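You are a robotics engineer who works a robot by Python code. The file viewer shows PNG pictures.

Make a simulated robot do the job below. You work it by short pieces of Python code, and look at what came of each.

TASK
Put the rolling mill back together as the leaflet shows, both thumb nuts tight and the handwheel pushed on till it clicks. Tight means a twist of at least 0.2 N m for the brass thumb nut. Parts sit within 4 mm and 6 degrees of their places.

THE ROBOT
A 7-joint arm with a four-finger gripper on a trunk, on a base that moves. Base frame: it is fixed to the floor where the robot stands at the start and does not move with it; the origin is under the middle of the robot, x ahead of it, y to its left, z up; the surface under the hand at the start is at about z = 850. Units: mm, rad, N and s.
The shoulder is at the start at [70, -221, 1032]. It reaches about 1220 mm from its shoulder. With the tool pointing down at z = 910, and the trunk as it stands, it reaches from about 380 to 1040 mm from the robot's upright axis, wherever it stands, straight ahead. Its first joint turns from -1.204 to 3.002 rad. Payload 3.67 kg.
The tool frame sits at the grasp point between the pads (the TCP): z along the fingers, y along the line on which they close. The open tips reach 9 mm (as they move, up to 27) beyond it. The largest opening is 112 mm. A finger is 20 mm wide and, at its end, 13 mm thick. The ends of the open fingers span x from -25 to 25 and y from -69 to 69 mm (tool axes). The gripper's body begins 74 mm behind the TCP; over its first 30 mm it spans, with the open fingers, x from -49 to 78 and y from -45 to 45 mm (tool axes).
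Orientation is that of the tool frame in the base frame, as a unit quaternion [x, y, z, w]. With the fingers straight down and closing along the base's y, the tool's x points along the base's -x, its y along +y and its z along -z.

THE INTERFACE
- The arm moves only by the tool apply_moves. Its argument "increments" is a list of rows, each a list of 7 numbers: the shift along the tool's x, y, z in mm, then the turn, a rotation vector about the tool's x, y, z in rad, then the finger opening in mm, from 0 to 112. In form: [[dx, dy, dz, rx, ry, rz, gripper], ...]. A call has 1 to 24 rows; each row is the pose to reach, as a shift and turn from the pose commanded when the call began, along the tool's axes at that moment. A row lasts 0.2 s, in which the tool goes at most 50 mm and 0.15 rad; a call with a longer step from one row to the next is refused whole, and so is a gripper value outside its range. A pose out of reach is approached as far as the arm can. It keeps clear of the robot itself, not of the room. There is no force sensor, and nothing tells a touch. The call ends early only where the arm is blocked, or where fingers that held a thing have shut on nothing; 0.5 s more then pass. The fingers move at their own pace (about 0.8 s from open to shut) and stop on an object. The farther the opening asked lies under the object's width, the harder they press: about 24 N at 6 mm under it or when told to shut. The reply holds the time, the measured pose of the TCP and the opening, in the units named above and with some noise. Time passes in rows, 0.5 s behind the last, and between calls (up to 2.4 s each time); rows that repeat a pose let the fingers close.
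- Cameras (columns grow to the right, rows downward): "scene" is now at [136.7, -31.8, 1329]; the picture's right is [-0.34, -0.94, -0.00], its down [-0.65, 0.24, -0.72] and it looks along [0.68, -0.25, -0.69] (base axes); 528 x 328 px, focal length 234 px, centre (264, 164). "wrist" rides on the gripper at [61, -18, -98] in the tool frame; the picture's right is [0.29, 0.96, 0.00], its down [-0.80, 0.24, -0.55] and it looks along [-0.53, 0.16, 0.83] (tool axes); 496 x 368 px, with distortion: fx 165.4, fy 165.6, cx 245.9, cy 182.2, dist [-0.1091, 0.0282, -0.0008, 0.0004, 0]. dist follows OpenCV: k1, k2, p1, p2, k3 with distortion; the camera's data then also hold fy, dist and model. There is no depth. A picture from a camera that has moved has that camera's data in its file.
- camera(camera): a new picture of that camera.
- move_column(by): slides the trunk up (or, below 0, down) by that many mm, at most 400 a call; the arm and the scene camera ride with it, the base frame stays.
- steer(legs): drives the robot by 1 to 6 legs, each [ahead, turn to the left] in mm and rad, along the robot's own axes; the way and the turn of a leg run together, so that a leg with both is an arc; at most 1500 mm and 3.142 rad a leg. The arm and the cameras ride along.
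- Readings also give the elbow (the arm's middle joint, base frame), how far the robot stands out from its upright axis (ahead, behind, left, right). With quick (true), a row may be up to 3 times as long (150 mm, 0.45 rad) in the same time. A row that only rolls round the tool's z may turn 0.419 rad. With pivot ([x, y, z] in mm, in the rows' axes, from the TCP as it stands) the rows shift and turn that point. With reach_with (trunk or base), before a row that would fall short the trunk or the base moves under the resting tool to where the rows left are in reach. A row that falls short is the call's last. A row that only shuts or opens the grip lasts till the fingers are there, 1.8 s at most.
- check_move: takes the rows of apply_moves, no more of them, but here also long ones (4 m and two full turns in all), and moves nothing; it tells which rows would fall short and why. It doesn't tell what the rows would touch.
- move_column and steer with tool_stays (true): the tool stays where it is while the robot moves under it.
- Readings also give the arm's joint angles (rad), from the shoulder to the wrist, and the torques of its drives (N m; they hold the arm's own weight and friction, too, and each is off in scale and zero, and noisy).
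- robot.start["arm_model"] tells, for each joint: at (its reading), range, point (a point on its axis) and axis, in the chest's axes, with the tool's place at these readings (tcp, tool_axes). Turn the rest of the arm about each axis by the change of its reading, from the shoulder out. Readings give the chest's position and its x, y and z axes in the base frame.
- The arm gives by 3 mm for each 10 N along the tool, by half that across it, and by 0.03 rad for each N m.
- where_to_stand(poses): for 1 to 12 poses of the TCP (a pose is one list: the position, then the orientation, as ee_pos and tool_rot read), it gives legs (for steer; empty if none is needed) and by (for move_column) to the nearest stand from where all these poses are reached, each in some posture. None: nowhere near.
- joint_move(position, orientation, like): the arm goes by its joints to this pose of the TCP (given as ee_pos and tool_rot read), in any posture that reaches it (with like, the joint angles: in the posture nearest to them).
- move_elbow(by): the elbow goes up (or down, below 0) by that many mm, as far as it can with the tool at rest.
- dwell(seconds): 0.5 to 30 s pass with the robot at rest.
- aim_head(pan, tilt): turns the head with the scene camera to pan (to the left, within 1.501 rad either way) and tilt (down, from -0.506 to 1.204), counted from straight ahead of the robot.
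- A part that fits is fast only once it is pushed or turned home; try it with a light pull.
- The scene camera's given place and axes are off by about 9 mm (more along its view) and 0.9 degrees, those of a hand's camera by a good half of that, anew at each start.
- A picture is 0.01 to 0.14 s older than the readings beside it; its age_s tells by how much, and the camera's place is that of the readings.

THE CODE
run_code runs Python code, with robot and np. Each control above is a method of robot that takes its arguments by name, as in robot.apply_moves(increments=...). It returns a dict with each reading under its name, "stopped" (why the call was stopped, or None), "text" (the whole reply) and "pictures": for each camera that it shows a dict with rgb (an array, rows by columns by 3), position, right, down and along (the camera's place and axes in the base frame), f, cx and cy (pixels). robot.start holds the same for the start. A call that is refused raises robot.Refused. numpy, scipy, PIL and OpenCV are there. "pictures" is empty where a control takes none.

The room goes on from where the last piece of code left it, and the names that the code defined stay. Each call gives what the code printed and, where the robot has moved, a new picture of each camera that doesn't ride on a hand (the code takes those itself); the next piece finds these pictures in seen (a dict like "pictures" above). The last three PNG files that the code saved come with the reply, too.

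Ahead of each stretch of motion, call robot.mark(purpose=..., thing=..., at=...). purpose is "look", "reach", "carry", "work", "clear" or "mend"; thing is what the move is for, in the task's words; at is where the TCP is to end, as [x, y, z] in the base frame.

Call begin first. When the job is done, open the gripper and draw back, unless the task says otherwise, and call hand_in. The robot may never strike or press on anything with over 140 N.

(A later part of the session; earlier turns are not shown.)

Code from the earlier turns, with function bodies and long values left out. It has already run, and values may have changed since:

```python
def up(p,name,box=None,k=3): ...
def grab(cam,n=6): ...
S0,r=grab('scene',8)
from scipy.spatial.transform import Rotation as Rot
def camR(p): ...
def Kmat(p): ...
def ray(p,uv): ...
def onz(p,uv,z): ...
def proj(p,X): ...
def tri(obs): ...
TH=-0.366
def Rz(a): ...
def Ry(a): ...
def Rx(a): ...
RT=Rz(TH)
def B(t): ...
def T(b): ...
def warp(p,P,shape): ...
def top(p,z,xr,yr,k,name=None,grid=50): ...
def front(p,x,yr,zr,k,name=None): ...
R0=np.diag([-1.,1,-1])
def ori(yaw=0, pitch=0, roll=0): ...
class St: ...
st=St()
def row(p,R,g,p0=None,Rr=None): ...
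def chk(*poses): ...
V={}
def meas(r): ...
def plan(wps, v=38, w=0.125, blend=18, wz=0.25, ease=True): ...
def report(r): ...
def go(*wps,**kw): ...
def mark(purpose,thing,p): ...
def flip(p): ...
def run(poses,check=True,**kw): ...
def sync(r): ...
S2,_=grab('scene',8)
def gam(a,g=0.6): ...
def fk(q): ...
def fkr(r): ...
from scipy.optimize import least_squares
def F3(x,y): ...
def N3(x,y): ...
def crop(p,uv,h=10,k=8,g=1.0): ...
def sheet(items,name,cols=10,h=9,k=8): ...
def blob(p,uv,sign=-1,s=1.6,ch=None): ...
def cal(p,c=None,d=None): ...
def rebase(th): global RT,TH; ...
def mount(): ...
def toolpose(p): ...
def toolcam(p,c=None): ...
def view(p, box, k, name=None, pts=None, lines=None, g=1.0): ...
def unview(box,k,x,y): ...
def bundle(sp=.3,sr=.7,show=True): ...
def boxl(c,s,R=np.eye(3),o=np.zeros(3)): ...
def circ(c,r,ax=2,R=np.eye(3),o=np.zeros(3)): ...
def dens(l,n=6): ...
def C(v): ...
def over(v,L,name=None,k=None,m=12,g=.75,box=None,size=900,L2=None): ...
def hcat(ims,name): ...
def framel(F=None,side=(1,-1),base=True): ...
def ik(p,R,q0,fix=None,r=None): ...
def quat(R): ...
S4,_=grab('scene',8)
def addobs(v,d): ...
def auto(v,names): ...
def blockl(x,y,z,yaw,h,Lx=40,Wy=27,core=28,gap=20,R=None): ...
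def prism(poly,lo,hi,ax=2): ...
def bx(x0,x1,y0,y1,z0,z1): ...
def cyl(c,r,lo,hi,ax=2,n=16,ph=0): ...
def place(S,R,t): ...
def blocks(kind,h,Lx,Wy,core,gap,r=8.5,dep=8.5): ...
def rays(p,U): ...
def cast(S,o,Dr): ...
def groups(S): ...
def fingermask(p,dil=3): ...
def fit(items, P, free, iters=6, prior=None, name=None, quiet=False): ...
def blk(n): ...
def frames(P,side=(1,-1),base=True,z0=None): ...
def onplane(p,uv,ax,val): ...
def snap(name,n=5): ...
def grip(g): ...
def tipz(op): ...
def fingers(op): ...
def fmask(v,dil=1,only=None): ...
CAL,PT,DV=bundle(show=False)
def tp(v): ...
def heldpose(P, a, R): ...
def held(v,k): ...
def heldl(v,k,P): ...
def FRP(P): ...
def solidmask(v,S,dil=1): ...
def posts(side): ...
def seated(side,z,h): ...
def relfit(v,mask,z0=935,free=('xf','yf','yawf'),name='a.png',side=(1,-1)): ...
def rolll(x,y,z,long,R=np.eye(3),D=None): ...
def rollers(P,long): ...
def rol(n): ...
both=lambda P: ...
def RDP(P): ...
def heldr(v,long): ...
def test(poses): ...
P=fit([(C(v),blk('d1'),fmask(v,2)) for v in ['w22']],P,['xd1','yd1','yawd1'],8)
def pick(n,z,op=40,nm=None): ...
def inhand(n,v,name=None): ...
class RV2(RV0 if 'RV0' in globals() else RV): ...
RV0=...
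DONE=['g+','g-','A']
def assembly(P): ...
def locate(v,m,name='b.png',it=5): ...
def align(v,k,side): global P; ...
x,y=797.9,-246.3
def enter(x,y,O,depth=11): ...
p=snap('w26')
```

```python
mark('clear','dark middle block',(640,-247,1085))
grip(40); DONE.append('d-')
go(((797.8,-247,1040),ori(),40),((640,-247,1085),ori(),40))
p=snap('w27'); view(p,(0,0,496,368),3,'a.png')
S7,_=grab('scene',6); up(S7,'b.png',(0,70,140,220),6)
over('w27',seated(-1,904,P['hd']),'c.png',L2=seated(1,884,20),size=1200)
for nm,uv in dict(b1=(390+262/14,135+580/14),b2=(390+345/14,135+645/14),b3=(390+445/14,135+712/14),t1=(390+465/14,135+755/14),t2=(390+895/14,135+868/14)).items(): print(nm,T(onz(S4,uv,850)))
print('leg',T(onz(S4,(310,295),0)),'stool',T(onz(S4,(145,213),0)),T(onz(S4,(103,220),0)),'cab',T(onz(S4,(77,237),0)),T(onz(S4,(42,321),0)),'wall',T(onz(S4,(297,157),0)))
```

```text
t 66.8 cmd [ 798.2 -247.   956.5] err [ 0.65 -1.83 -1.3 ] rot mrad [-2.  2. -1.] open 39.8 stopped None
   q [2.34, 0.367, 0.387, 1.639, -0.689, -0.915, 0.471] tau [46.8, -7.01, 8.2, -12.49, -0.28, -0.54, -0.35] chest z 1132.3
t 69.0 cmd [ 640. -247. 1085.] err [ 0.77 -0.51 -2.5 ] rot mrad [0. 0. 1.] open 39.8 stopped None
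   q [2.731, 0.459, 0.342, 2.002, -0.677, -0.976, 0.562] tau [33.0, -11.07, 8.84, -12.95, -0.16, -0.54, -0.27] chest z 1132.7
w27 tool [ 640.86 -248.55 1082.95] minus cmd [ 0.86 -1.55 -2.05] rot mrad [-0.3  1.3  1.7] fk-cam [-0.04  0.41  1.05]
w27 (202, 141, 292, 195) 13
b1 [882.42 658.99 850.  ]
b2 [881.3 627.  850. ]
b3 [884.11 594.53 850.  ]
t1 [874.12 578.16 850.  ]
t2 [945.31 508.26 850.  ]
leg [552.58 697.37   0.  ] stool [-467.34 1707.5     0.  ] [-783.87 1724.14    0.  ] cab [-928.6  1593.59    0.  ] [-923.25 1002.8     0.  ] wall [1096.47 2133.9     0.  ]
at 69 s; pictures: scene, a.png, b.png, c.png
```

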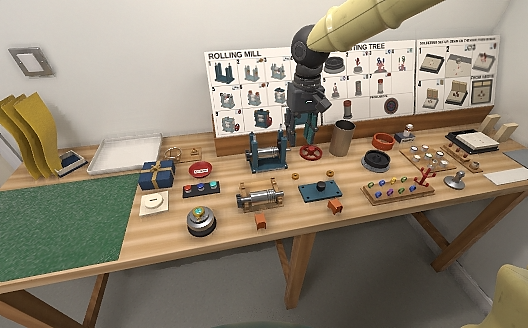

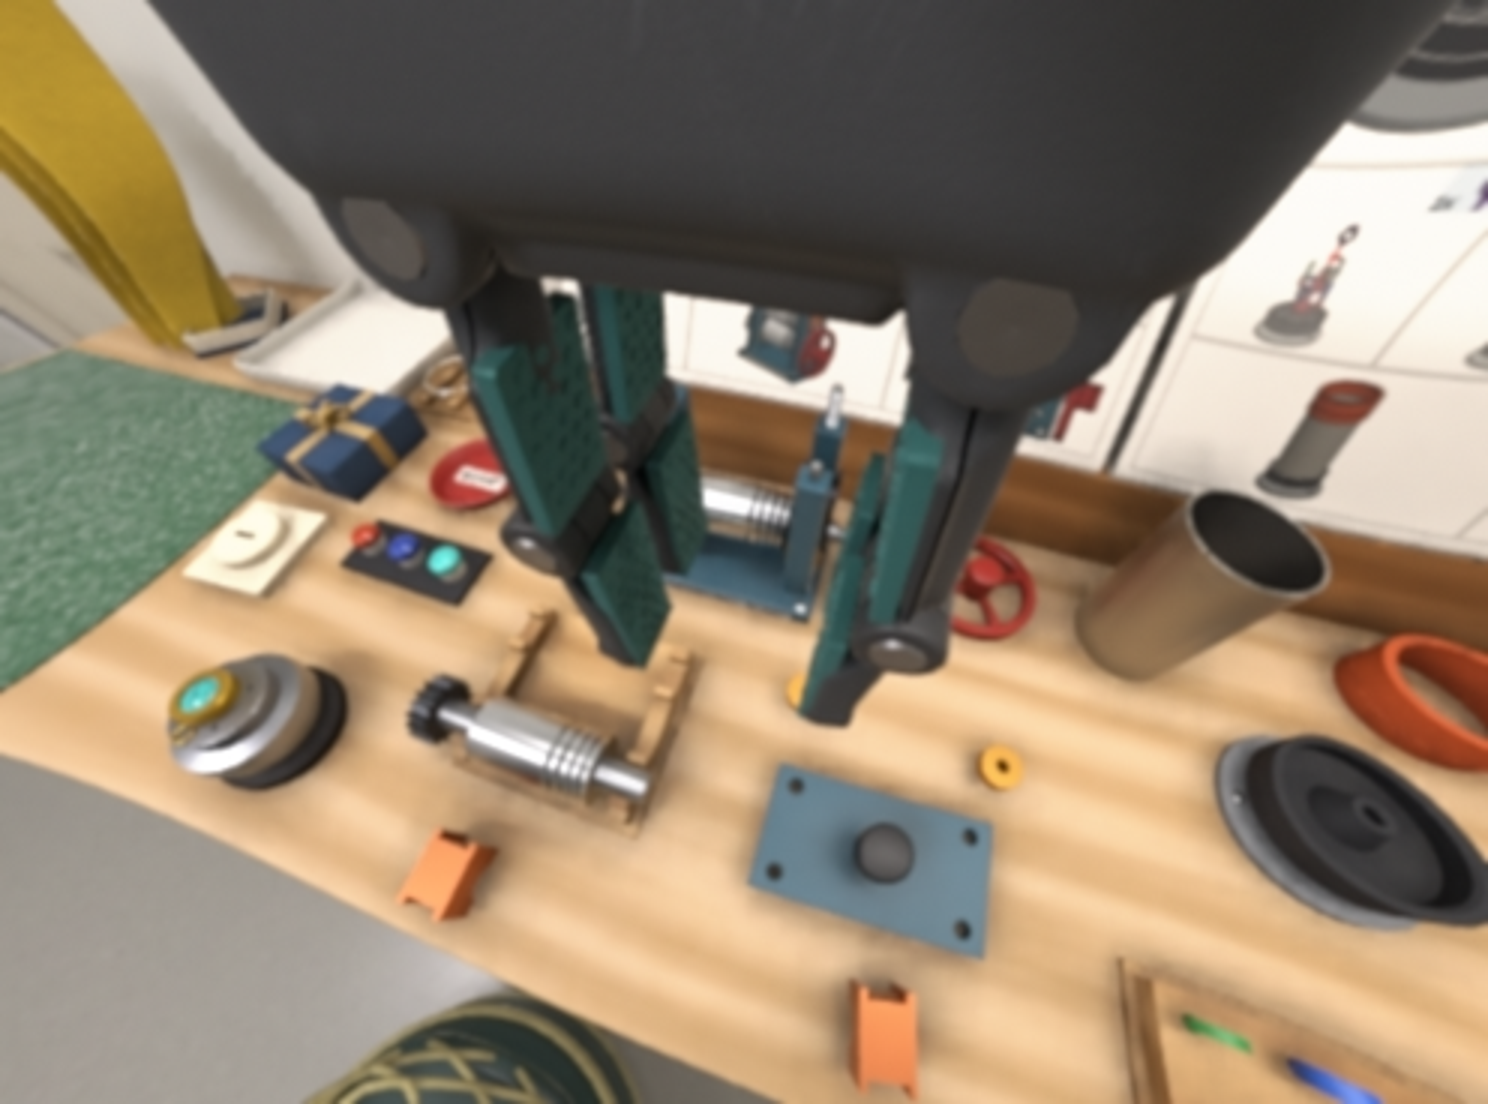

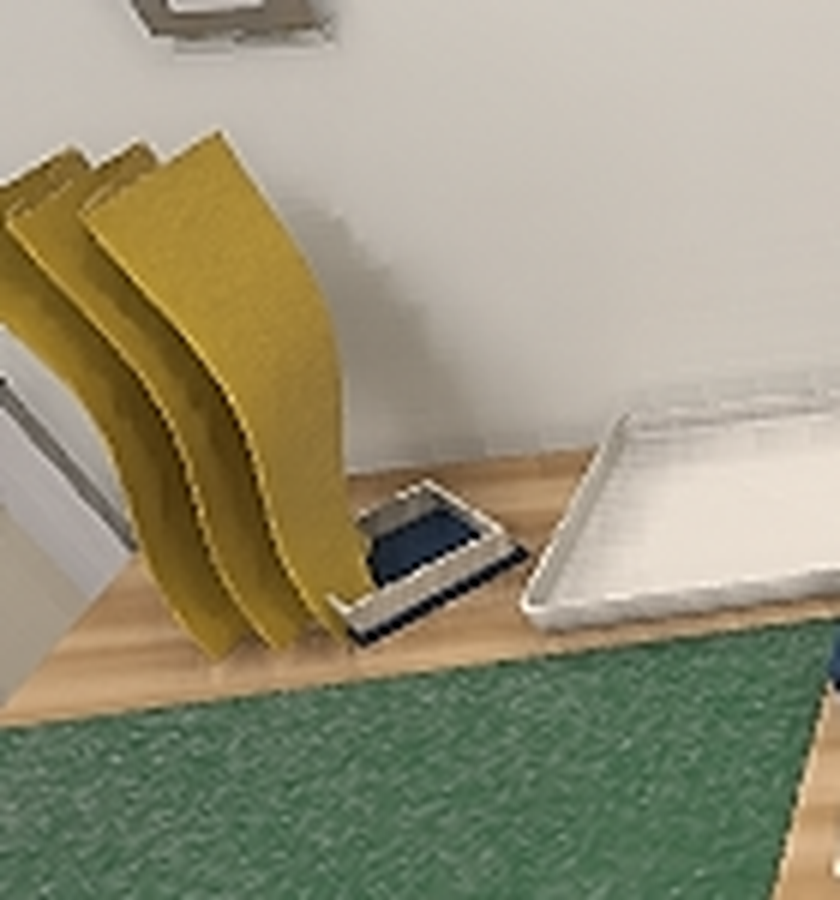

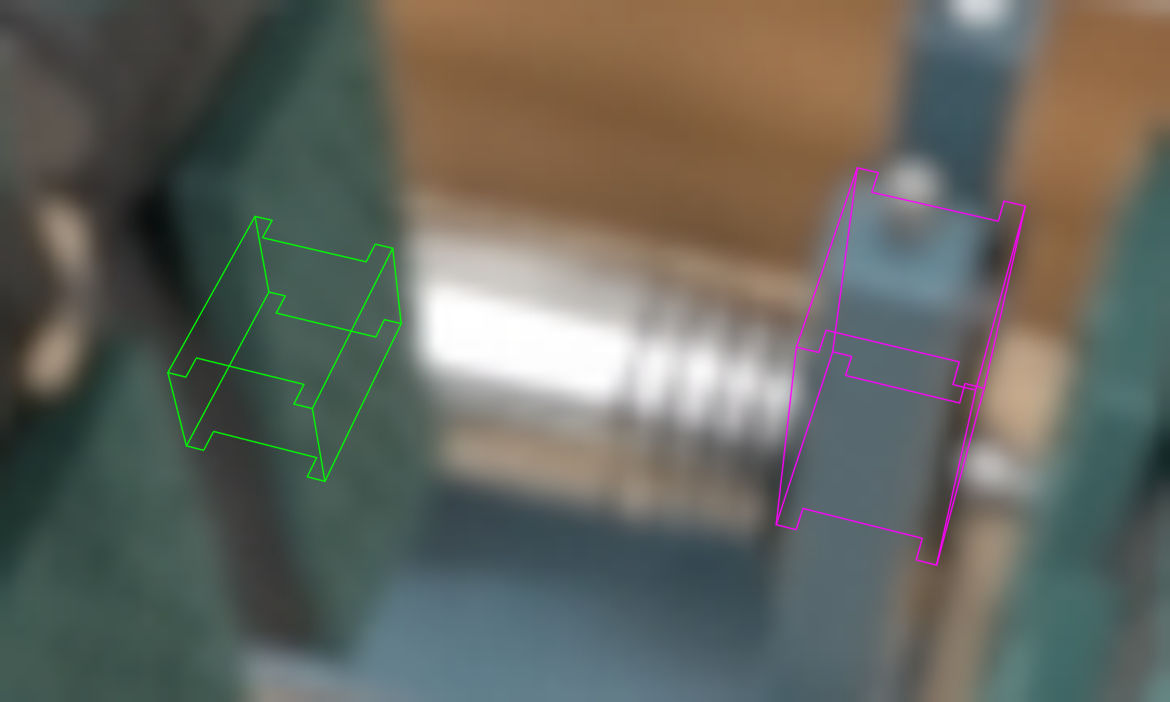

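```python
print(T(onplane({**S4,'position':T(S4['position']),'right':T(S4['right']),'down':T(S4['down']),'along':T(S4['along'])},(1324/3,352/3),1,660)@RT.T))
def basepose(r=None):
    x,y,h=(r or st.last)['robot x, y, heading']; t=T([x,y,0]); return t[0],t[1],h-TH
print(basepose())
mark('reach','second dark middle block',(809,797,1085))
r=robot.steer(legs=[[0,1.44],[1010,0],[0,-1.36]]); sync(r); print(basepose(),r['text'])
p=snap('w28',8); view(p,(0,0,496,368),3,'a.png')
S8,_=grab('scene',6); up(S8,'b.png',None,3)
```

```text
[ 916.64  660.   1107.84]
(np.float64(-2.6915141491594525), np.float64(1.2552894426682908), -0.02100000000000002)
t 81.2 cmd [ 836.41  753.33 1084.8 ] err [0. 0. 0.] rot mrad [0. 0. 0.] open 39.8 stopped None
   q [2.73, 0.457, 0.34, 2.002, -0.672, -0.974, 0.56] tau [33.41, -11.06, 9.18, -13.83, -0.12, -0.46, -0.43] chest z 1133.5
(np.float64(190.3562805024599), np.float64(983.8022852551567), 0.0010000000000000009) clock: 81.2
ee_pos: [1043.6, 421.9, 1084.8]
tool_rot: [0.162, 0.987, 0.001, -0.001]
opening: 39.8
joint angles: [2.73, 0.457, 0.34, 2.002, -0.672, -0.974, 0.56]
joint torques: [33.41, -11.06, 9.18, -13.83, -0.12, -0.46, -0.43]
elbow: [637.1, 346.5, 1550.6]
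trunk travel left (down, up): [-581.0, 259.0]
robot x, y, heading: [515.3, 859.4, -0.348]
stands out: [715.0, 280.0, 300.0, 530.0]
chest position: [515.8, 861.8, 1133.5]
chest axes: [[0.939, -0.3438, 0.0], [0.3438, 0.939, 0.0006], [-0.0002, -0.0006, 1.0]]
head pan, tilt: [-0.201, 0.702]
w28 tool [ 835.06  753.95 1083.38] minus cmd [-1.35  0.61 -1.42] rot mrad [ 0.  -0.8  2.5] fk-cam [0.78 0.08 0.47]
at 81 s; pictures: scene, a.png, b.png
```

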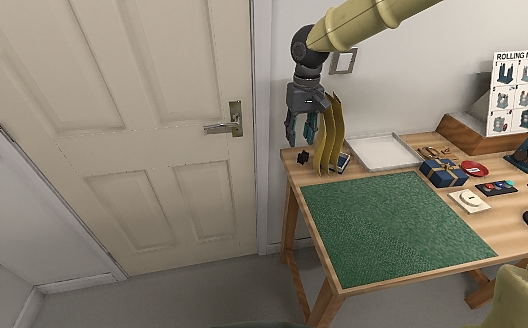

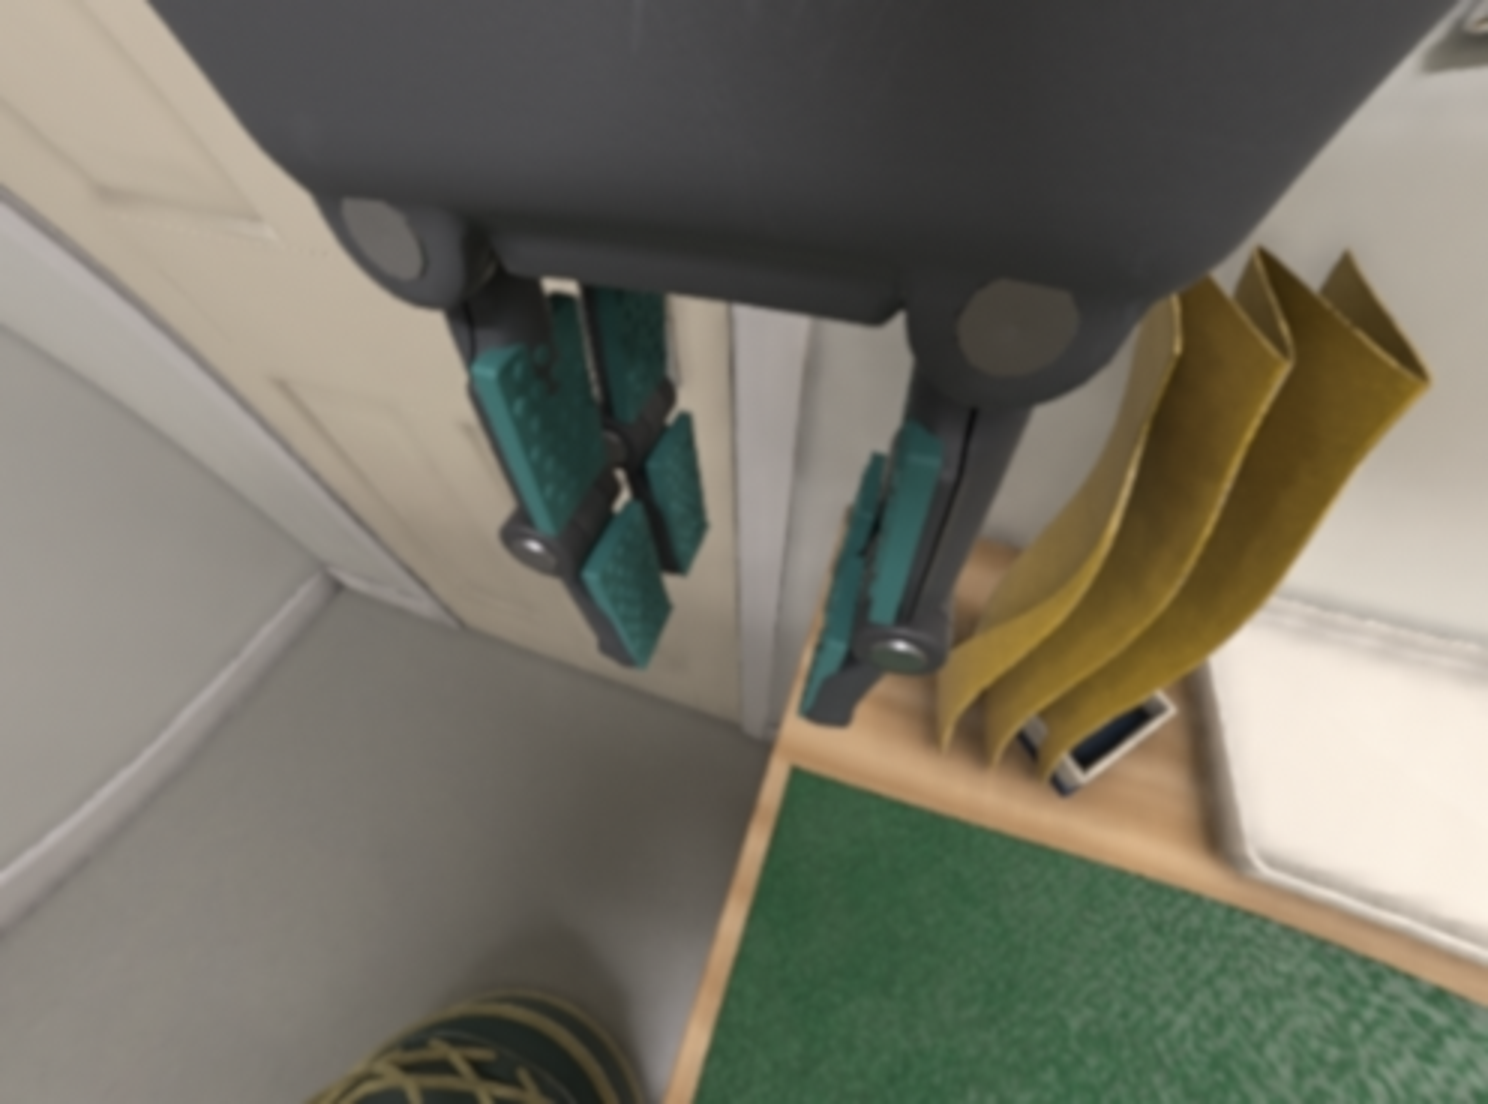

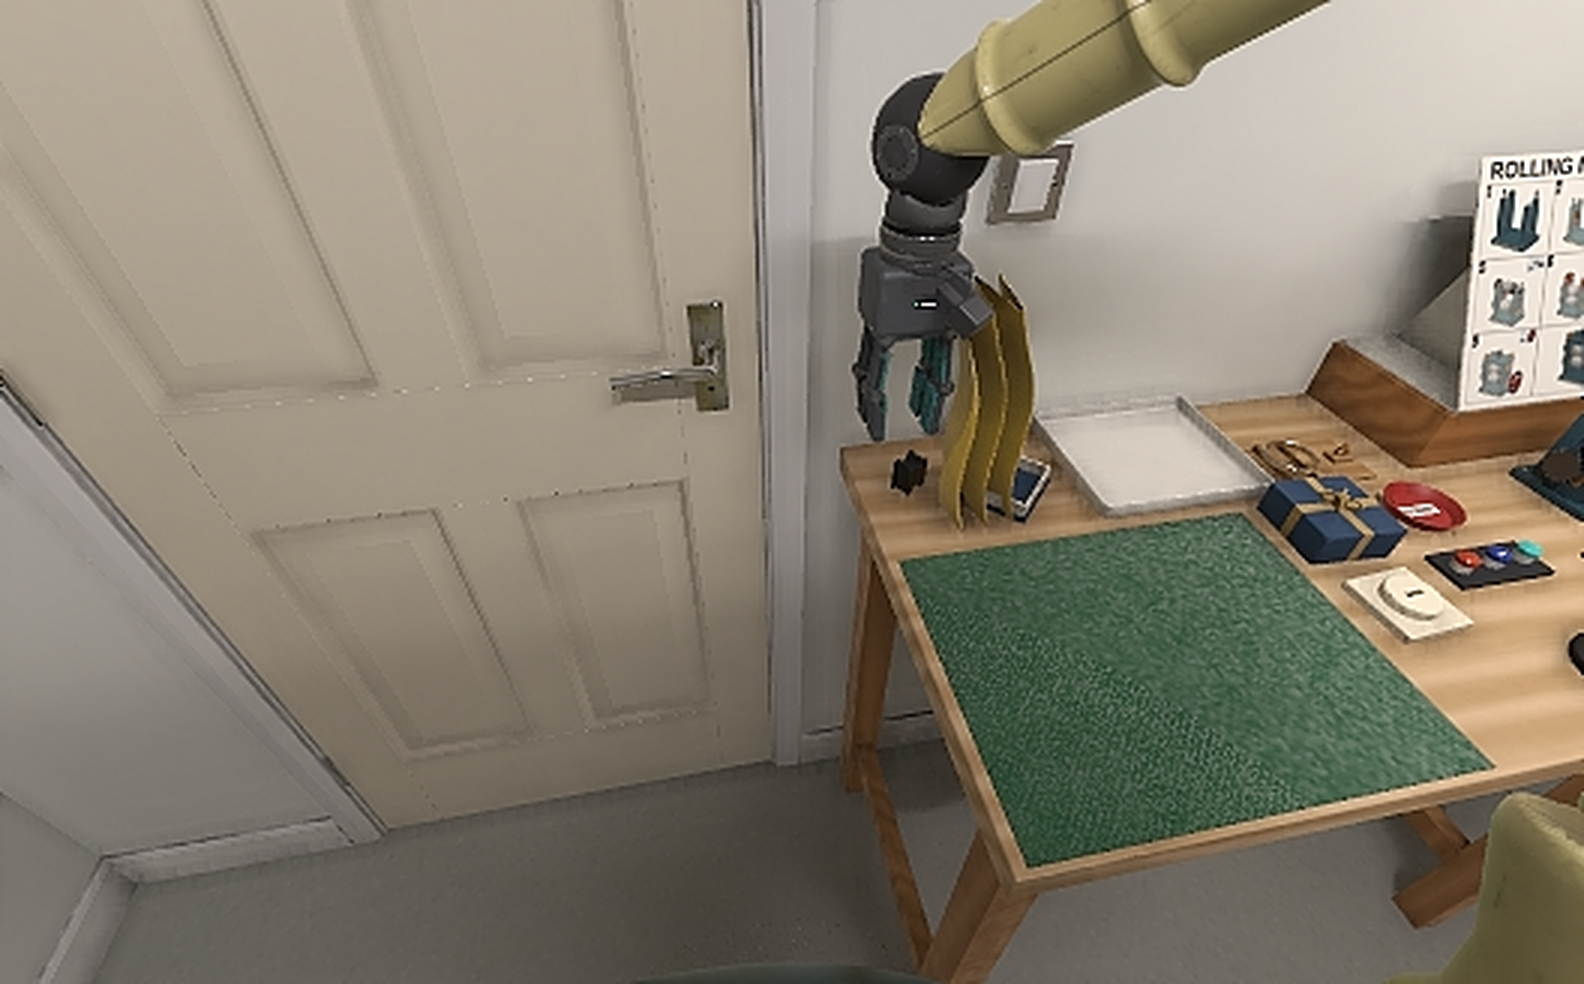

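```python
PT['ballgem']=np.array([562.25,59.54,920.35])
so=[(S0,{'nut1':(1061,439),'nut2':(1188,448),'hBL':(1083,478),'hBR':(1190,479),'hFL':(1097,513),'hFR':(1210,514),'gem':(785,423),'ballgem':(733,486),'Lknob':(1102,243),'Lnut1':(1067,259),'Lnut2':(1138,228),'sprue':(1377,409)}),
    (S2,{'nut1':(801,408),'nut2':(910,390),'hBL':(828,443),'hBR':(919,418),'hFL':(845,469),'hFR':(941,440),'gem':(528,457),'ballgem':(480,538),'Lknob':(794,218),'Lnut1':(767,238),'Lnut2':(820,199)})]
def sres(c):
    return np.concatenate([(proj(cal(S,c),B(np.array([PT[n] for n in d])))-np.array([N3(*d[n]) for n in d])).ravel()/.35 for S,d in so]+[c/np.array([7,7,10,15,15,15])])
s=least_squares(sres,np.zeros(6),loss='soft_l1'); SC=s.x; print(SC,np.abs(s.fun[:-6]).mean()*.35)
S8c=cal(S8,SC); S4c=cal(S4,SC); S7c=cal(S7,SC); S0c=cal(S0,SC); w=C('w28')
print('mat corner',T(onz(S8c,N3(901,561),851)),T(onz(w,F3(790,764),851)))
print('plate foot',T(onz(S8c,N3(960,530),850)),T(onz(w,F3(946,755),850)),T(onz(S4c,(390+262/14,135+580/14),850)))
for nm,obs in dict(topfront=[(w,F3(1177,350)),(S4c,N3(1324,352)),(S0c,N3(195,112))],topfront2=[(w,F3(1290,360)),(S4c,N3(1353,363)),(S0c,N3(230,110))],topback3=[(w,F3(1348,251)),(S4c,N3(1463,370)),(S0c,N3(324,85)),(S8c,N3(1001,275))],topfront3=[(w,F3(1430,380)),(S4c,N3(1382,375)),(S0c,N3(260,113)),(S8c,N3(1023,309))]).items():
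    X,e=tri(obs); print(nm,T(X),np.round(e,1))
print('block',T(onz(S8c,N3(909,472),872)),'table corner',T(onz(S8c,N3(840,447),850)),'wall',T(onz(S8c,N3(810,757),0)))
up(gam(S8['rgb'],.55),'a.png',(275,85,355,185),10)
best=[]
c=T(onz(S8c,N3(909,472),872))
for y0 in (-1.2,-.6,0,.6,1.2):
    Q=fit([(S8c,blk('d2'),None)],{**P,'xd2':c[0],'yd2':c[1],'yawd2':y0},['xd2','yd2','yawd2'],8)
```

```text
[  3.97   1.58 -20.91 -13.07   5.93  -5.42] 0.34012680691577596
mat corner [846.33 723.95 851.  ] [844.79 727.72 851.  ]
plate foot [883.09 635.91 850.  ] [881.19 631.43 850.  ] [891.08 634.97 850.  ]
topfront [ 940.05  649.37 1104.08] [1.  0.6 0.8]
topfront2 [ 946.31  615.45 1104.47] [0.2 0.7 0.7]
topback3 [1047.99  563.12 1103.14] [1.1 0.9 0.3 1. ]
topfront3 [ 946.83  582.14 1104.43] [1.9 0.1 0.8 0.7]
block [977.45 672.19 872.  ] table corner [1074.56  738.3   850.  ] wall [1076.35  760.92    0.  ]
rms 9.3 it 7 last 3.23 xd2=978.39(1.25) yd2=671.44(0.99) yawd2=-0.962(0.054)
rms 8.3 it 7 last 2.60 xd2=976.65(1.22) yd2=672.66(0.86) yawd2=-0.922(0.056)
rms 9.7 it 7 last 7.00 xd2=979.21(1.72) yd2=670.80(0.96) yawd2=0.051(0.060)
rms 10.1 it 7 last 2.30 xd2=974.66(1.33) yd2=672.01(1.10) yawd2=0.556(0.077)
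rms 11.0 it 7 last 7.00 xd2=984.14(1.80) yd2=669.02(1.27) yawd2=1.255(0.075)
at 81 s; pictures: a.png
```

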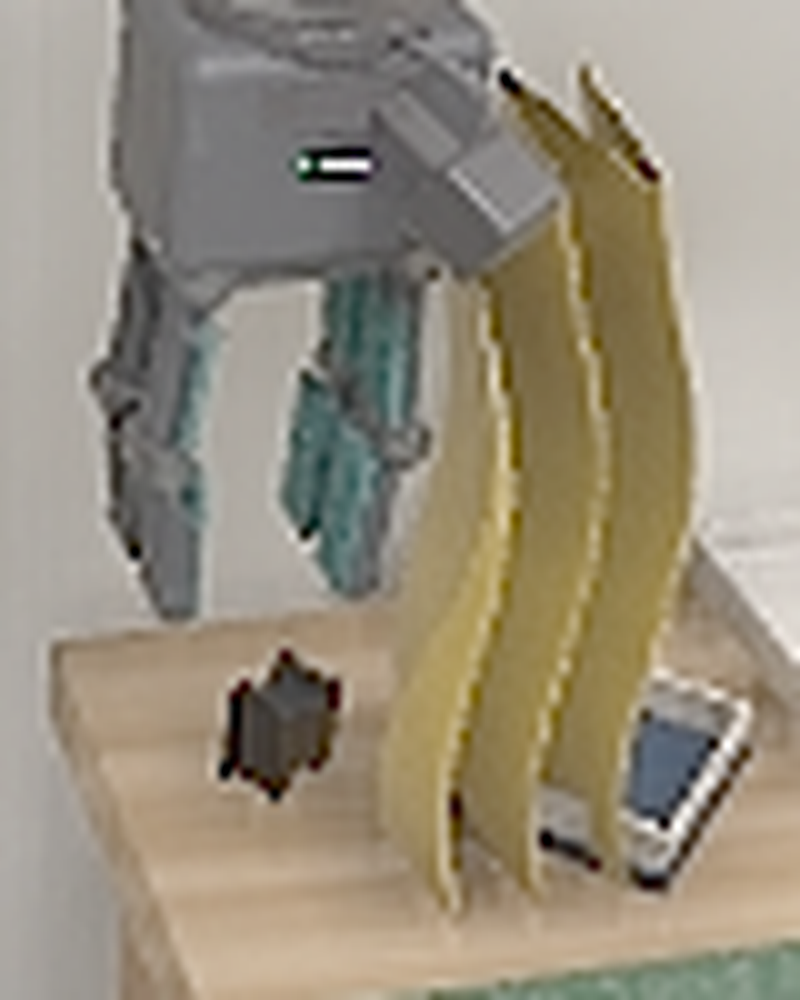

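```python
P.update(xd2=977,yd2=672,yawd2=-.93)
mark('reach','second dark middle block',(972,679,904))
O=ori(-.93,.5)
go(((935,730,1005),O,40),v=30)
p=snap('w29',8); view(p,(0,0,496,368),3,'a.png')
over('w29',blockl(P['xd2'],P['yd2'],P['zt'],P['yawd2'],P['hd'],P['Lx'],P['Wy'],P['core'],P['gap']),'b.png',m=30);
```

```text
t 83.8 cmd [ 935.  730. 1005.] err [ 1.73  1.2  -1.9 ] rot mrad [-2. -3.  0.] open 39.8 stopped None
   q [2.608, -0.18, -0.028, 1.963, -0.63, -0.442, 1.569] tau [39.2, 2.83, -3.91, -12.53, -0.6, -0.21, -0.29] chest z 1134.0
w29 tool [ 935.35  729.7  1002.73] minus cmd [ 0.35 -0.3  -2.27] rot mrad [-1.5 -5.1  0. ] fk-cam [0.79 1.69 2.06]
w29 (205, 192, 292, 296) 8
at 84 s; pictures: scene, a.png, b.png
```

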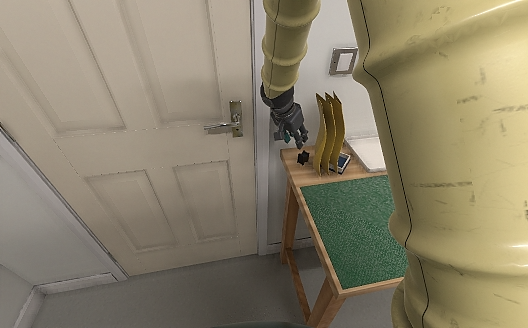

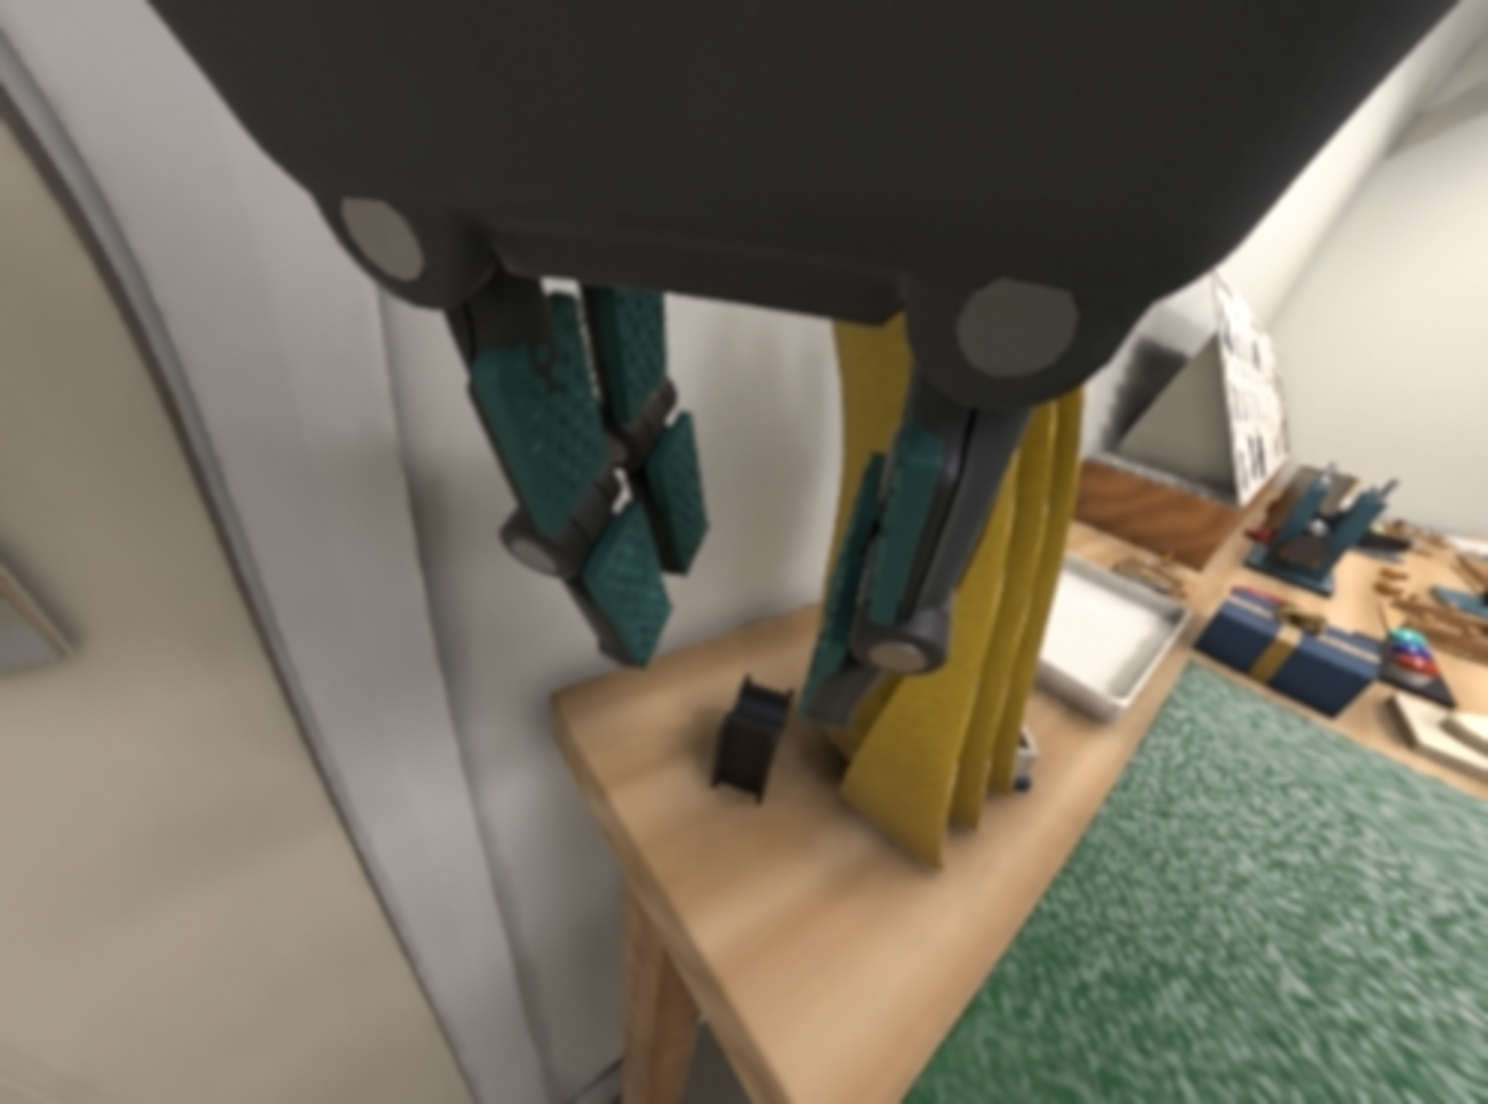

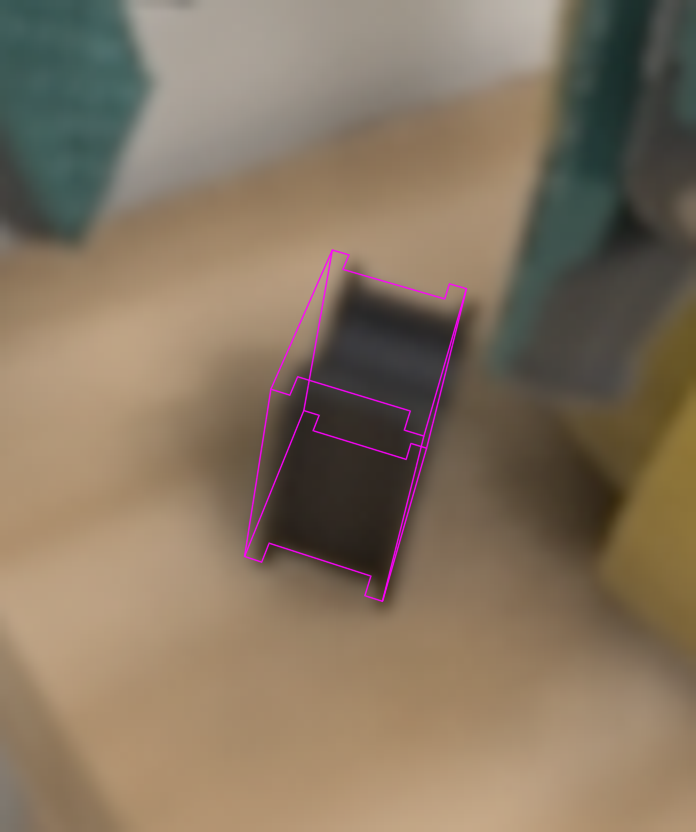

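```python
P=fit([(C('w29'),blk('d2'),fmask('w29',2))],P,['xd2','yd2','yawd2'],8,name='c.png')
w9=C('w29')
for a in [(941,869),(840,793),(850,755),(826,728)]: print(T(onz(w9,F3(*a),850)))
# plate's left silhouette seen from w28 and from the head: Y at given X
def atX(p,uv,X):
    v=T(ray(p,uv)); o=T(p['position']); return o+v*(X-o[0])/v[0]
for a in [(936,715),(940,680),(985,617),(1010,570),(1060,510),(1100,455),(1120,390),(1140,325)]: print('w28',atX(w,F3(*a),950),atX(w,F3(*a),975),atX(w,F3(*a),1020))
for a in [(385,820),(381,760),(395,700),(400,600),(430,500)]: print('S8',atX(S8c,(275+a[0]/10-.5,85+a[1]/10-.5),950),atX(S8c,(275+a[0]/10-.5,85+a[1]/10-.5),975))
def grasp_d2(pitch,d=13.5):
    O=ori(P['yawd2'],pitch); tip=np.array([P['xd2'],P['yd2'],P['zt']+P['hd']-d]); 
    return tip-O[:,2]*23.6,O
for pitch in (.4,.5):
    t,O=grasp_d2(pitch); print(pitch,t)
    for q in [(-25,-30,26),(-25,-38,-23),(-28,-45,-75),(-49,-25,-85),(-30,-45,-125),(25,-30,26),(25,-38,-23)]: print('  ',q,t+O@np.array(q))
t,O=grasp_d2(.5)
L=boxl((0,-23.5,3),(50,13,46),O,t)+boxl((0,-29,-48),(50,20,54),O,t)
hcat([over('w28',L,m=30,size=750),over('w29',L,m=30,size=750)],'a.png')
```

```text
rms 2.6 it 7 last 0.13 xd2=973.45(0.06) yd2=671.81(0.06) yawd2=-0.991(0.003)
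[880.92 631.77 850.  ]
[935.92 641.16 850.  ]
[949.49 618.15 850.  ]
[970.62 615.43 850.  ]
w28 [950.   611.01 740.24] [975.   593.74 677.96] [1020.    562.65  565.86]
w28 [950.   631.57 812.53] [975.   617.19 760.45] [1020.    591.32  666.7 ]
w28 [950.   637.45 915.77] [975.   623.91 878.24] [1020.    599.53  810.69]
w28 [950.   643.84 965.93] [975.   631.19 935.48] [1020.    608.44  880.67]
w28 [ 950.    642.58 1016.66] [975.   629.76 993.37] [1020.    606.68  951.43]
w28 [ 950.    643.37 1050.91] [ 975.    630.67 1032.44] [1020.    607.79  999.2 ]
w28 [ 950.    652.15 1080.06] [ 975.    640.68 1065.7 ] [1020.    620.03 1039.86]
w28 [ 950.    659.11 1103.64] [ 975.    648.62 1092.61] [1020.    629.74 1072.76]
S8 [950.   635.15 840.1 ] [975.   622.09 816.14]
S8 [950.   641.61 871.88] [975.   628.81 849.18]
S8 [950.   640.49 901.07] [975.   627.64 879.52]
S8 [950.   645.89 948.08] [975.   633.25 928.38]
S8 [950.   641.48 990.61] [975.   628.67 972.59]
0.4 [968.42 679.5  901.84]
   (-25, -30, 26) [961.48 635.33 887.62]
   (-25, -38, -23) [944.33 646.91 932.76]
   (-28, -45, -75) [928.9  657.71 981.82]
   (-49, -25, -85) [954.09 655.74 999.21]
   (-30, -45, -125) [ 919.24  672.46 1028.65]
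   (25, -30, 26) [936.25 673.86 868.15]
   (25, -38, -23) [919.11 685.44 913.29]
0.5 [967.25 681.28 900.81]
   (-25, -30, 26) [961.   636.06 889.98]
   (-25, -38, -23) [941.44 651.33 932.98]
   (-28, -45, -75) [923.37 666.15 980.05]
   (-49, -25, -85) [947.57 665.7  998.9 ]
   (-30, -45, -125) [ 911.2   684.74 1024.89]
   (25, -30, 26) [936.97 672.77 866.01]
   (25, -38, -23) [917.4  688.04 909.01]
w28 (255, 151, 354, 247) 7
w29 (227, 165, 327, 297) 5
at 84 s; pictures: c.png, a.png
```

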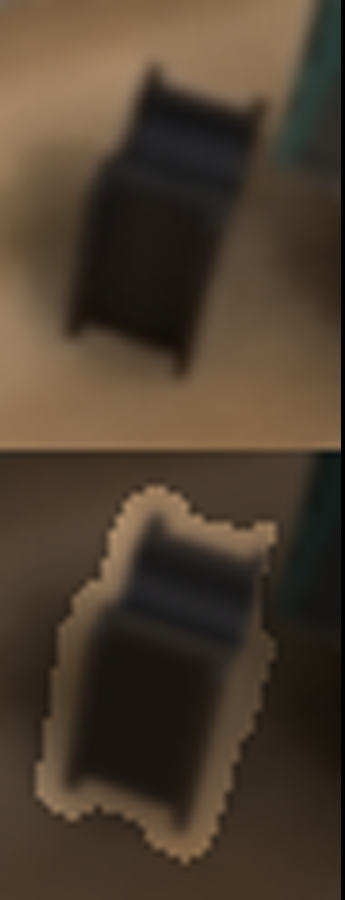

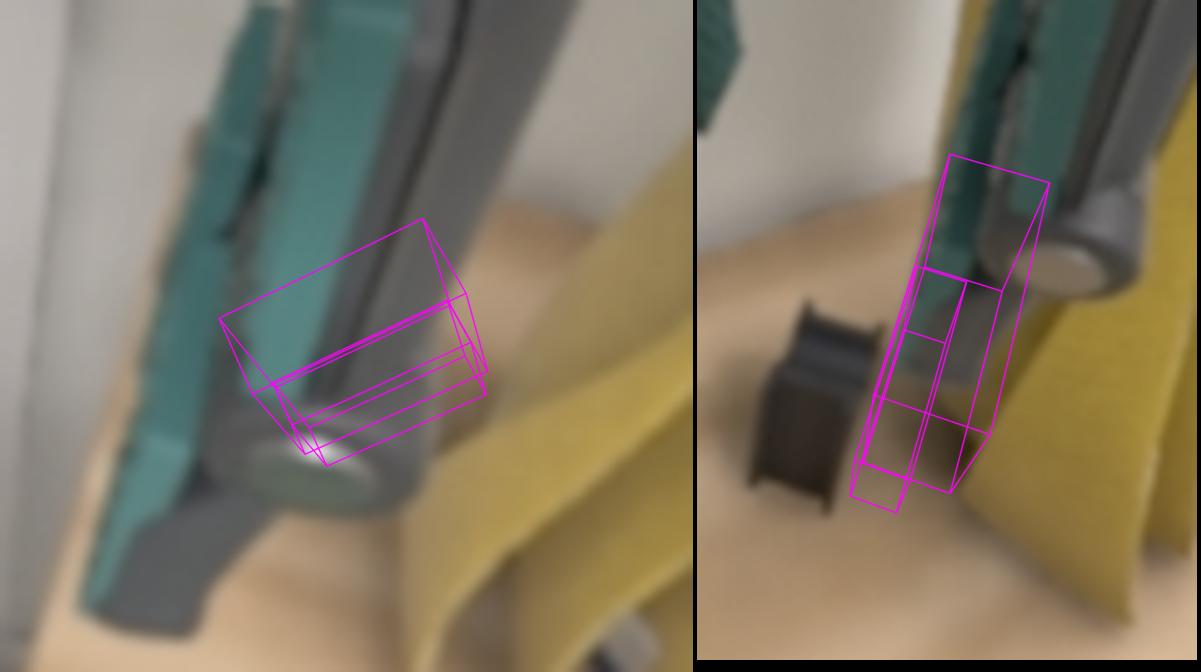

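```python
t,O=grasp_d2(.5); t=t+6*O[:,0]; print(t)
go((t-32*O[:,2],O,34),v=24)
p=snap('w30',8); view(p,(100,100,400,330),5,'a.png',g=.75)
P=fit([(C('w30'),blk('d2'),fmask('w30',2))],P,['xd2','yd2','yawd2'],8,name='c.png')
Q=fit([(C(v),blk('d2'),fmask(v,2)) for v in ('w29','w30')],P,['xd2','yd2','yawd2','zt'],8)
```

```text
[964.37 685.68 897.93]
t 85.3 cmd [955.97 698.52 926.02] err [0.56 1.69 0.68] rot mrad [1. 2. 4.] open 34.0 stopped None
   q [2.45, -0.202, -0.113, 1.911, -0.62, -0.351, 1.62] tau [42.41, 3.89, -5.78, -10.2, -0.51, -0.54, -0.35] chest z 1133.5
w30 tool [955.93 699.97 925.75] minus cmd [-0.03  1.46 -0.26] rot mrad [1.9 2.1 9.2] fk-cam [-0.4   0.1   2.01]
rms 3.0 it 5 last 0.08 xd2=973.45(0.05) yd2=674.80(0.06) yawd2=-0.987(0.002)
rms 3.4 it 4 last 0.04 xd2=975.39(0.13) yd2=672.76(0.13) yawd2=-0.986(0.002) zt=848.17(0.15)
at 85 s; pictures: scene, a.png, c.png
```

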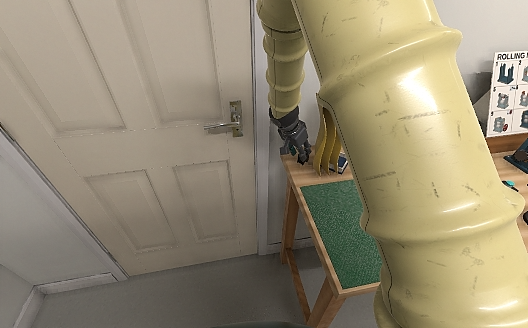

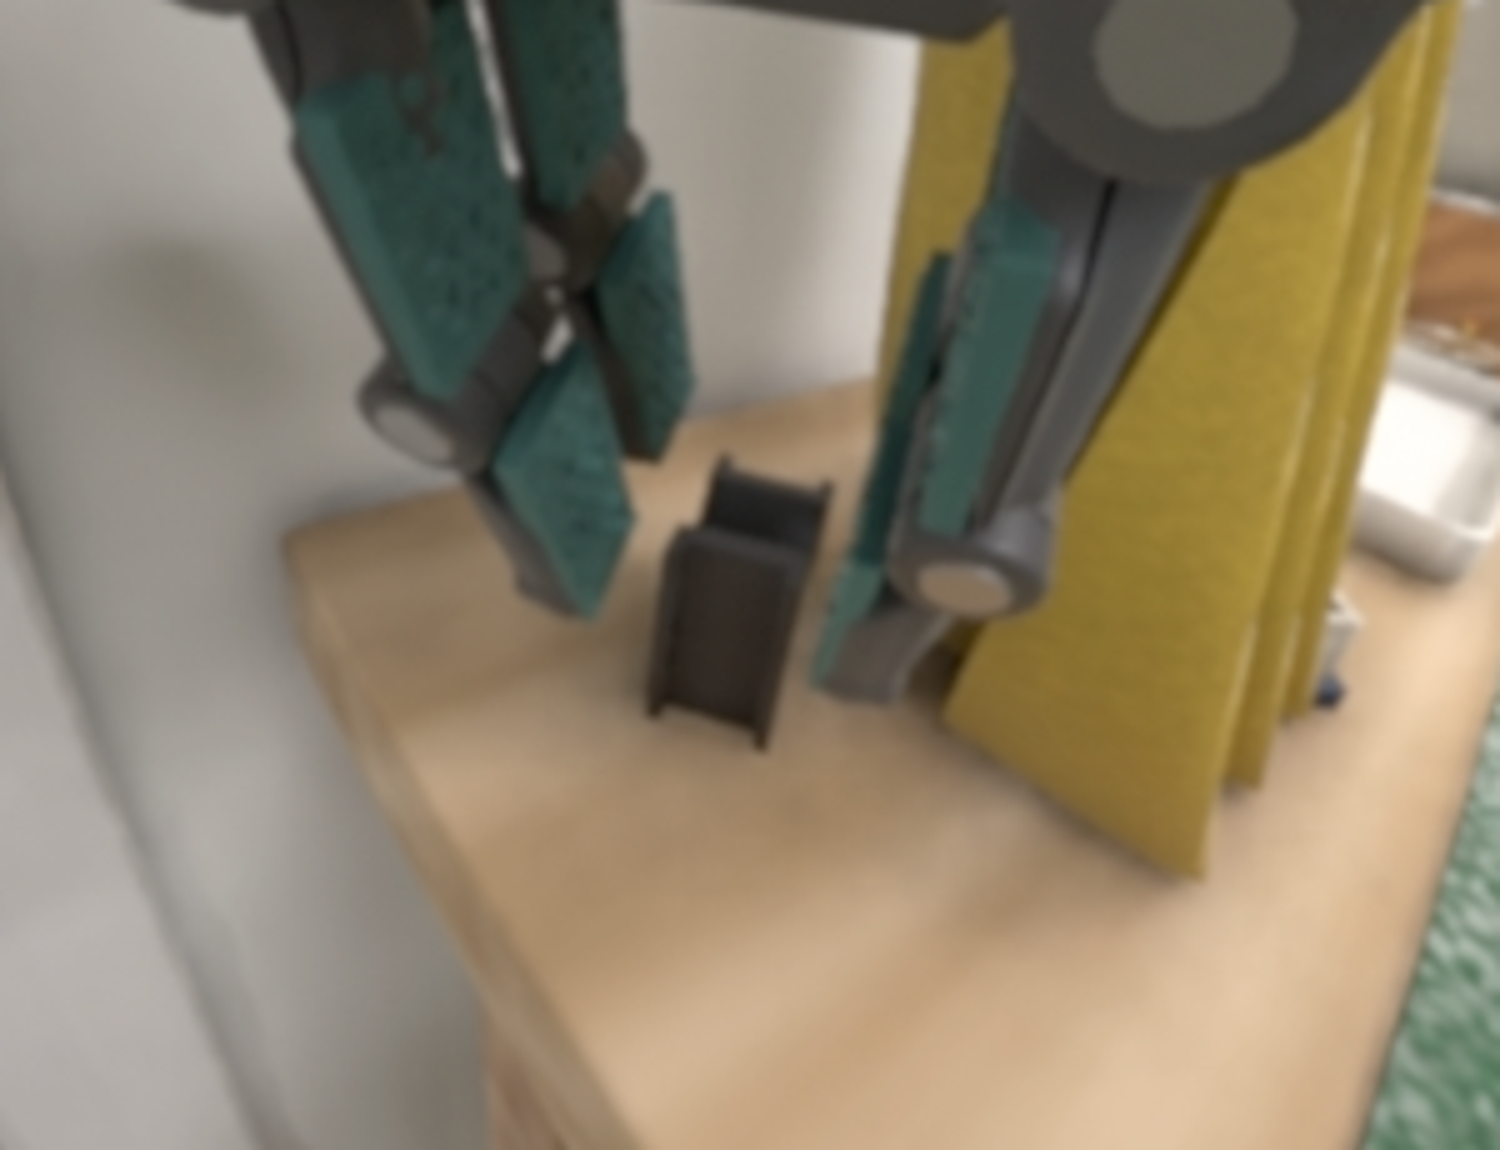

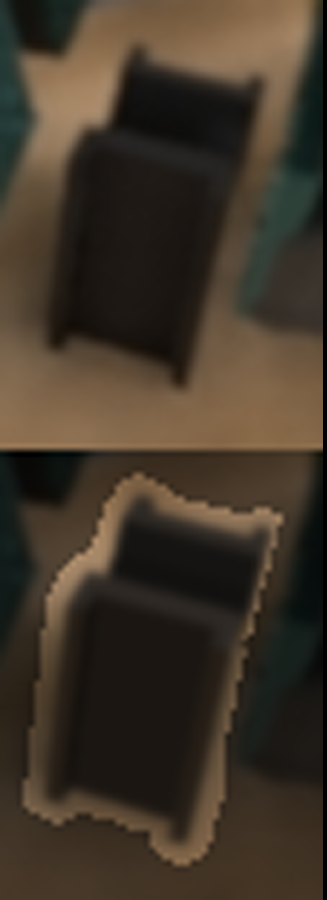

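```python
P.update(xd2=973.9,yd2=674.2)
t,O=grasp_d2(.5); t=t+6*O[:,0]-(st.ap-st.p)*np.array([1,1,0])+np.array([0,0,-.3]); O=ori(P['yawd2']-.005,.5)
go((t,O,34),v=12)
if np.linalg.norm(st.mp-st.p)>5: raise RuntimeError('touch')
grip(18); p=snap('w31'); i1=view(p,(170,120,320,270),5,g=.65)
P=fit([(C('w31'),blk('d2'),fmask('w31',1,'R'))],P,['xd2','yd2'],6,name='c.png')
back=[(t+np.array([-8,14,40]),O,18),(t+np.array([-35,65,125]),O,18),((875,790,1088),ori(0,.5),18)]
hcat([i1],'a.png')
test(plan(back,v=30))
```

```text
t 86.4 cmd [964.8  686.58 897.63] err [ 1.9   0.3  -0.23] rot mrad [2. 3. 0.] open 34.0 stopped None
   q [2.386, -0.208, -0.145, 1.883, -0.614, -0.316, 1.627] tau [43.25, 3.62, -5.17, -9.78, -0.76, -0.23, -0.37] chest z 1133.5
t 88.0 cmd [964.8  686.58 897.63] err [ 0.14  0.72 -0.93] rot mrad [ 3. -4. -3.] open 25.9 stopped None
   q [2.386, -0.213, -0.15, 1.887, -0.613, -0.305, 1.632] tau [46.99, 3.47, -5.69, -11.4, -0.5, -0.65, -0.39] chest z 1133.5
w31 tool [964.73 688.24 896.65] minus cmd [-0.07  1.66 -0.98] rot mrad [ 3.8 -5.6 -1.1] fk-cam [-0.33 -0.46  0.9 ]
rms 2.7 it 5 last 0.24 xd2=974.88(0.08) yd2=673.04(0.07)
14 every row is in reach
at 88 s; pictures: scene, c.png, a.png
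```

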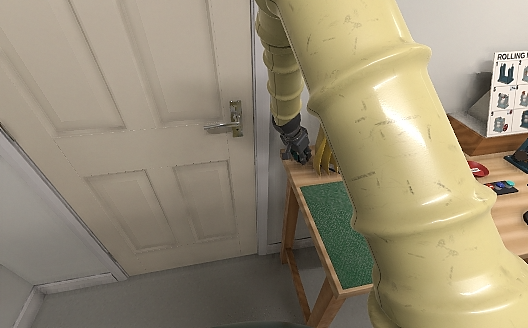

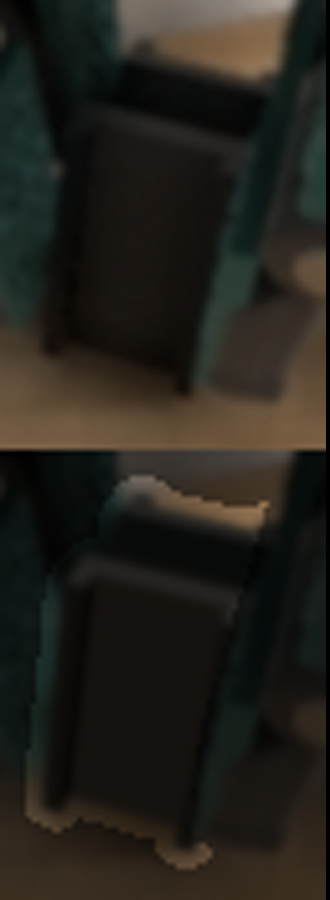

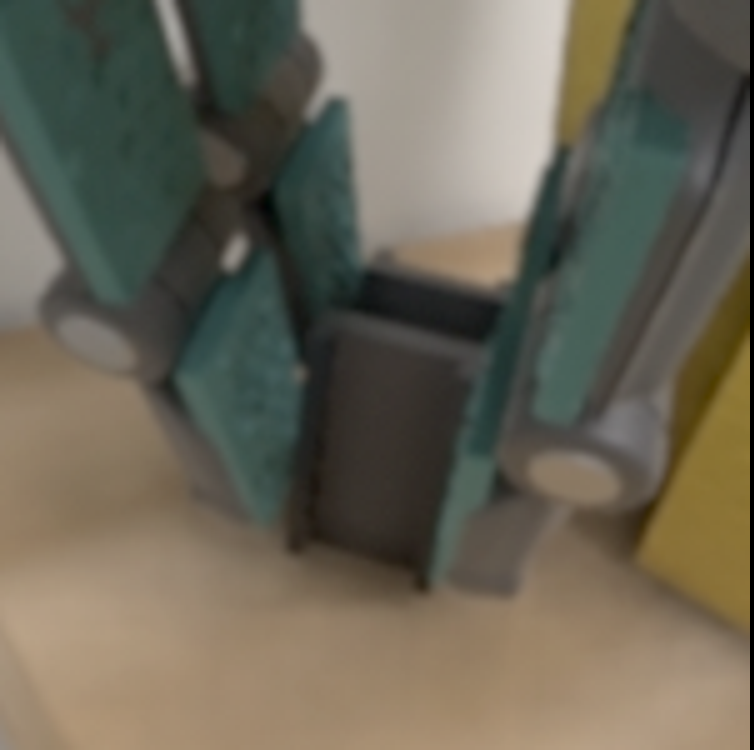

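```python
mark('carry','second dark middle block',(779,-141.6,951))
go(*back,v=30)
p=snap('w32'); view(p,(0,0,496,368),2,'c.png',g=.8)
if st.last['opening']<24: raise RuntimeError('lost')
r=robot.steer(legs=[[0,1.35],[-1010,0],[0,-1.35]]); sync(r); print(basepose(),r['stopped'])
p=snap('w33',8); view(p,(0,0,496,368),3,'a.png')
hcat([view(V[v],(170,120,320,270),5,g=.65) for v in ('w31','w33')],'b.png')
```

```text
t 91.7 cmd [ 875.  790. 1088.] err [-1.4   2.09 -1.  ] rot mrad [-2. -3.  2.] open 25.9 stopped None
   q [2.852, 0.19, 0.183, 2.18, -0.972, -0.321, 0.941] tau [30.4, -3.52, 3.65, -13.82, -0.58, 0.19, -0.34] chest z 1133.9
w32 tool [ 874.36  792.09 1086.68] minus cmd [-0.64  2.09 -1.32] rot mrad [-2.8 -3.8  1.4] fk-cam [-0.63  0.7   0.53]
t 103.7 cmd [ 629.23 -185.09 1085.7 ] err [0. 0. 0.] rot mrad [0. 0. 0.] open 25.9 stopped None
   q [2.852, 0.187, 0.182, 2.18, -0.969, -0.319, 0.939] tau [31.21, -2.97, 3.16, -14.26, -0.53, 0.07, -0.62] chest z 1133.2
(np.float64(-56.69335122609487), np.float64(-7.967052576370218), 0.01899999999999996) None
w33 tool [ 630.96 -185.87 1085.77] minus cmd [ 1.73 -0.79  0.07] rot mrad [ 2.4 -3.  -0.9] fk-cam [-1.92  1.71  0.36]
at 104 s; pictures: scene, c.png, a.png, b.png
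```

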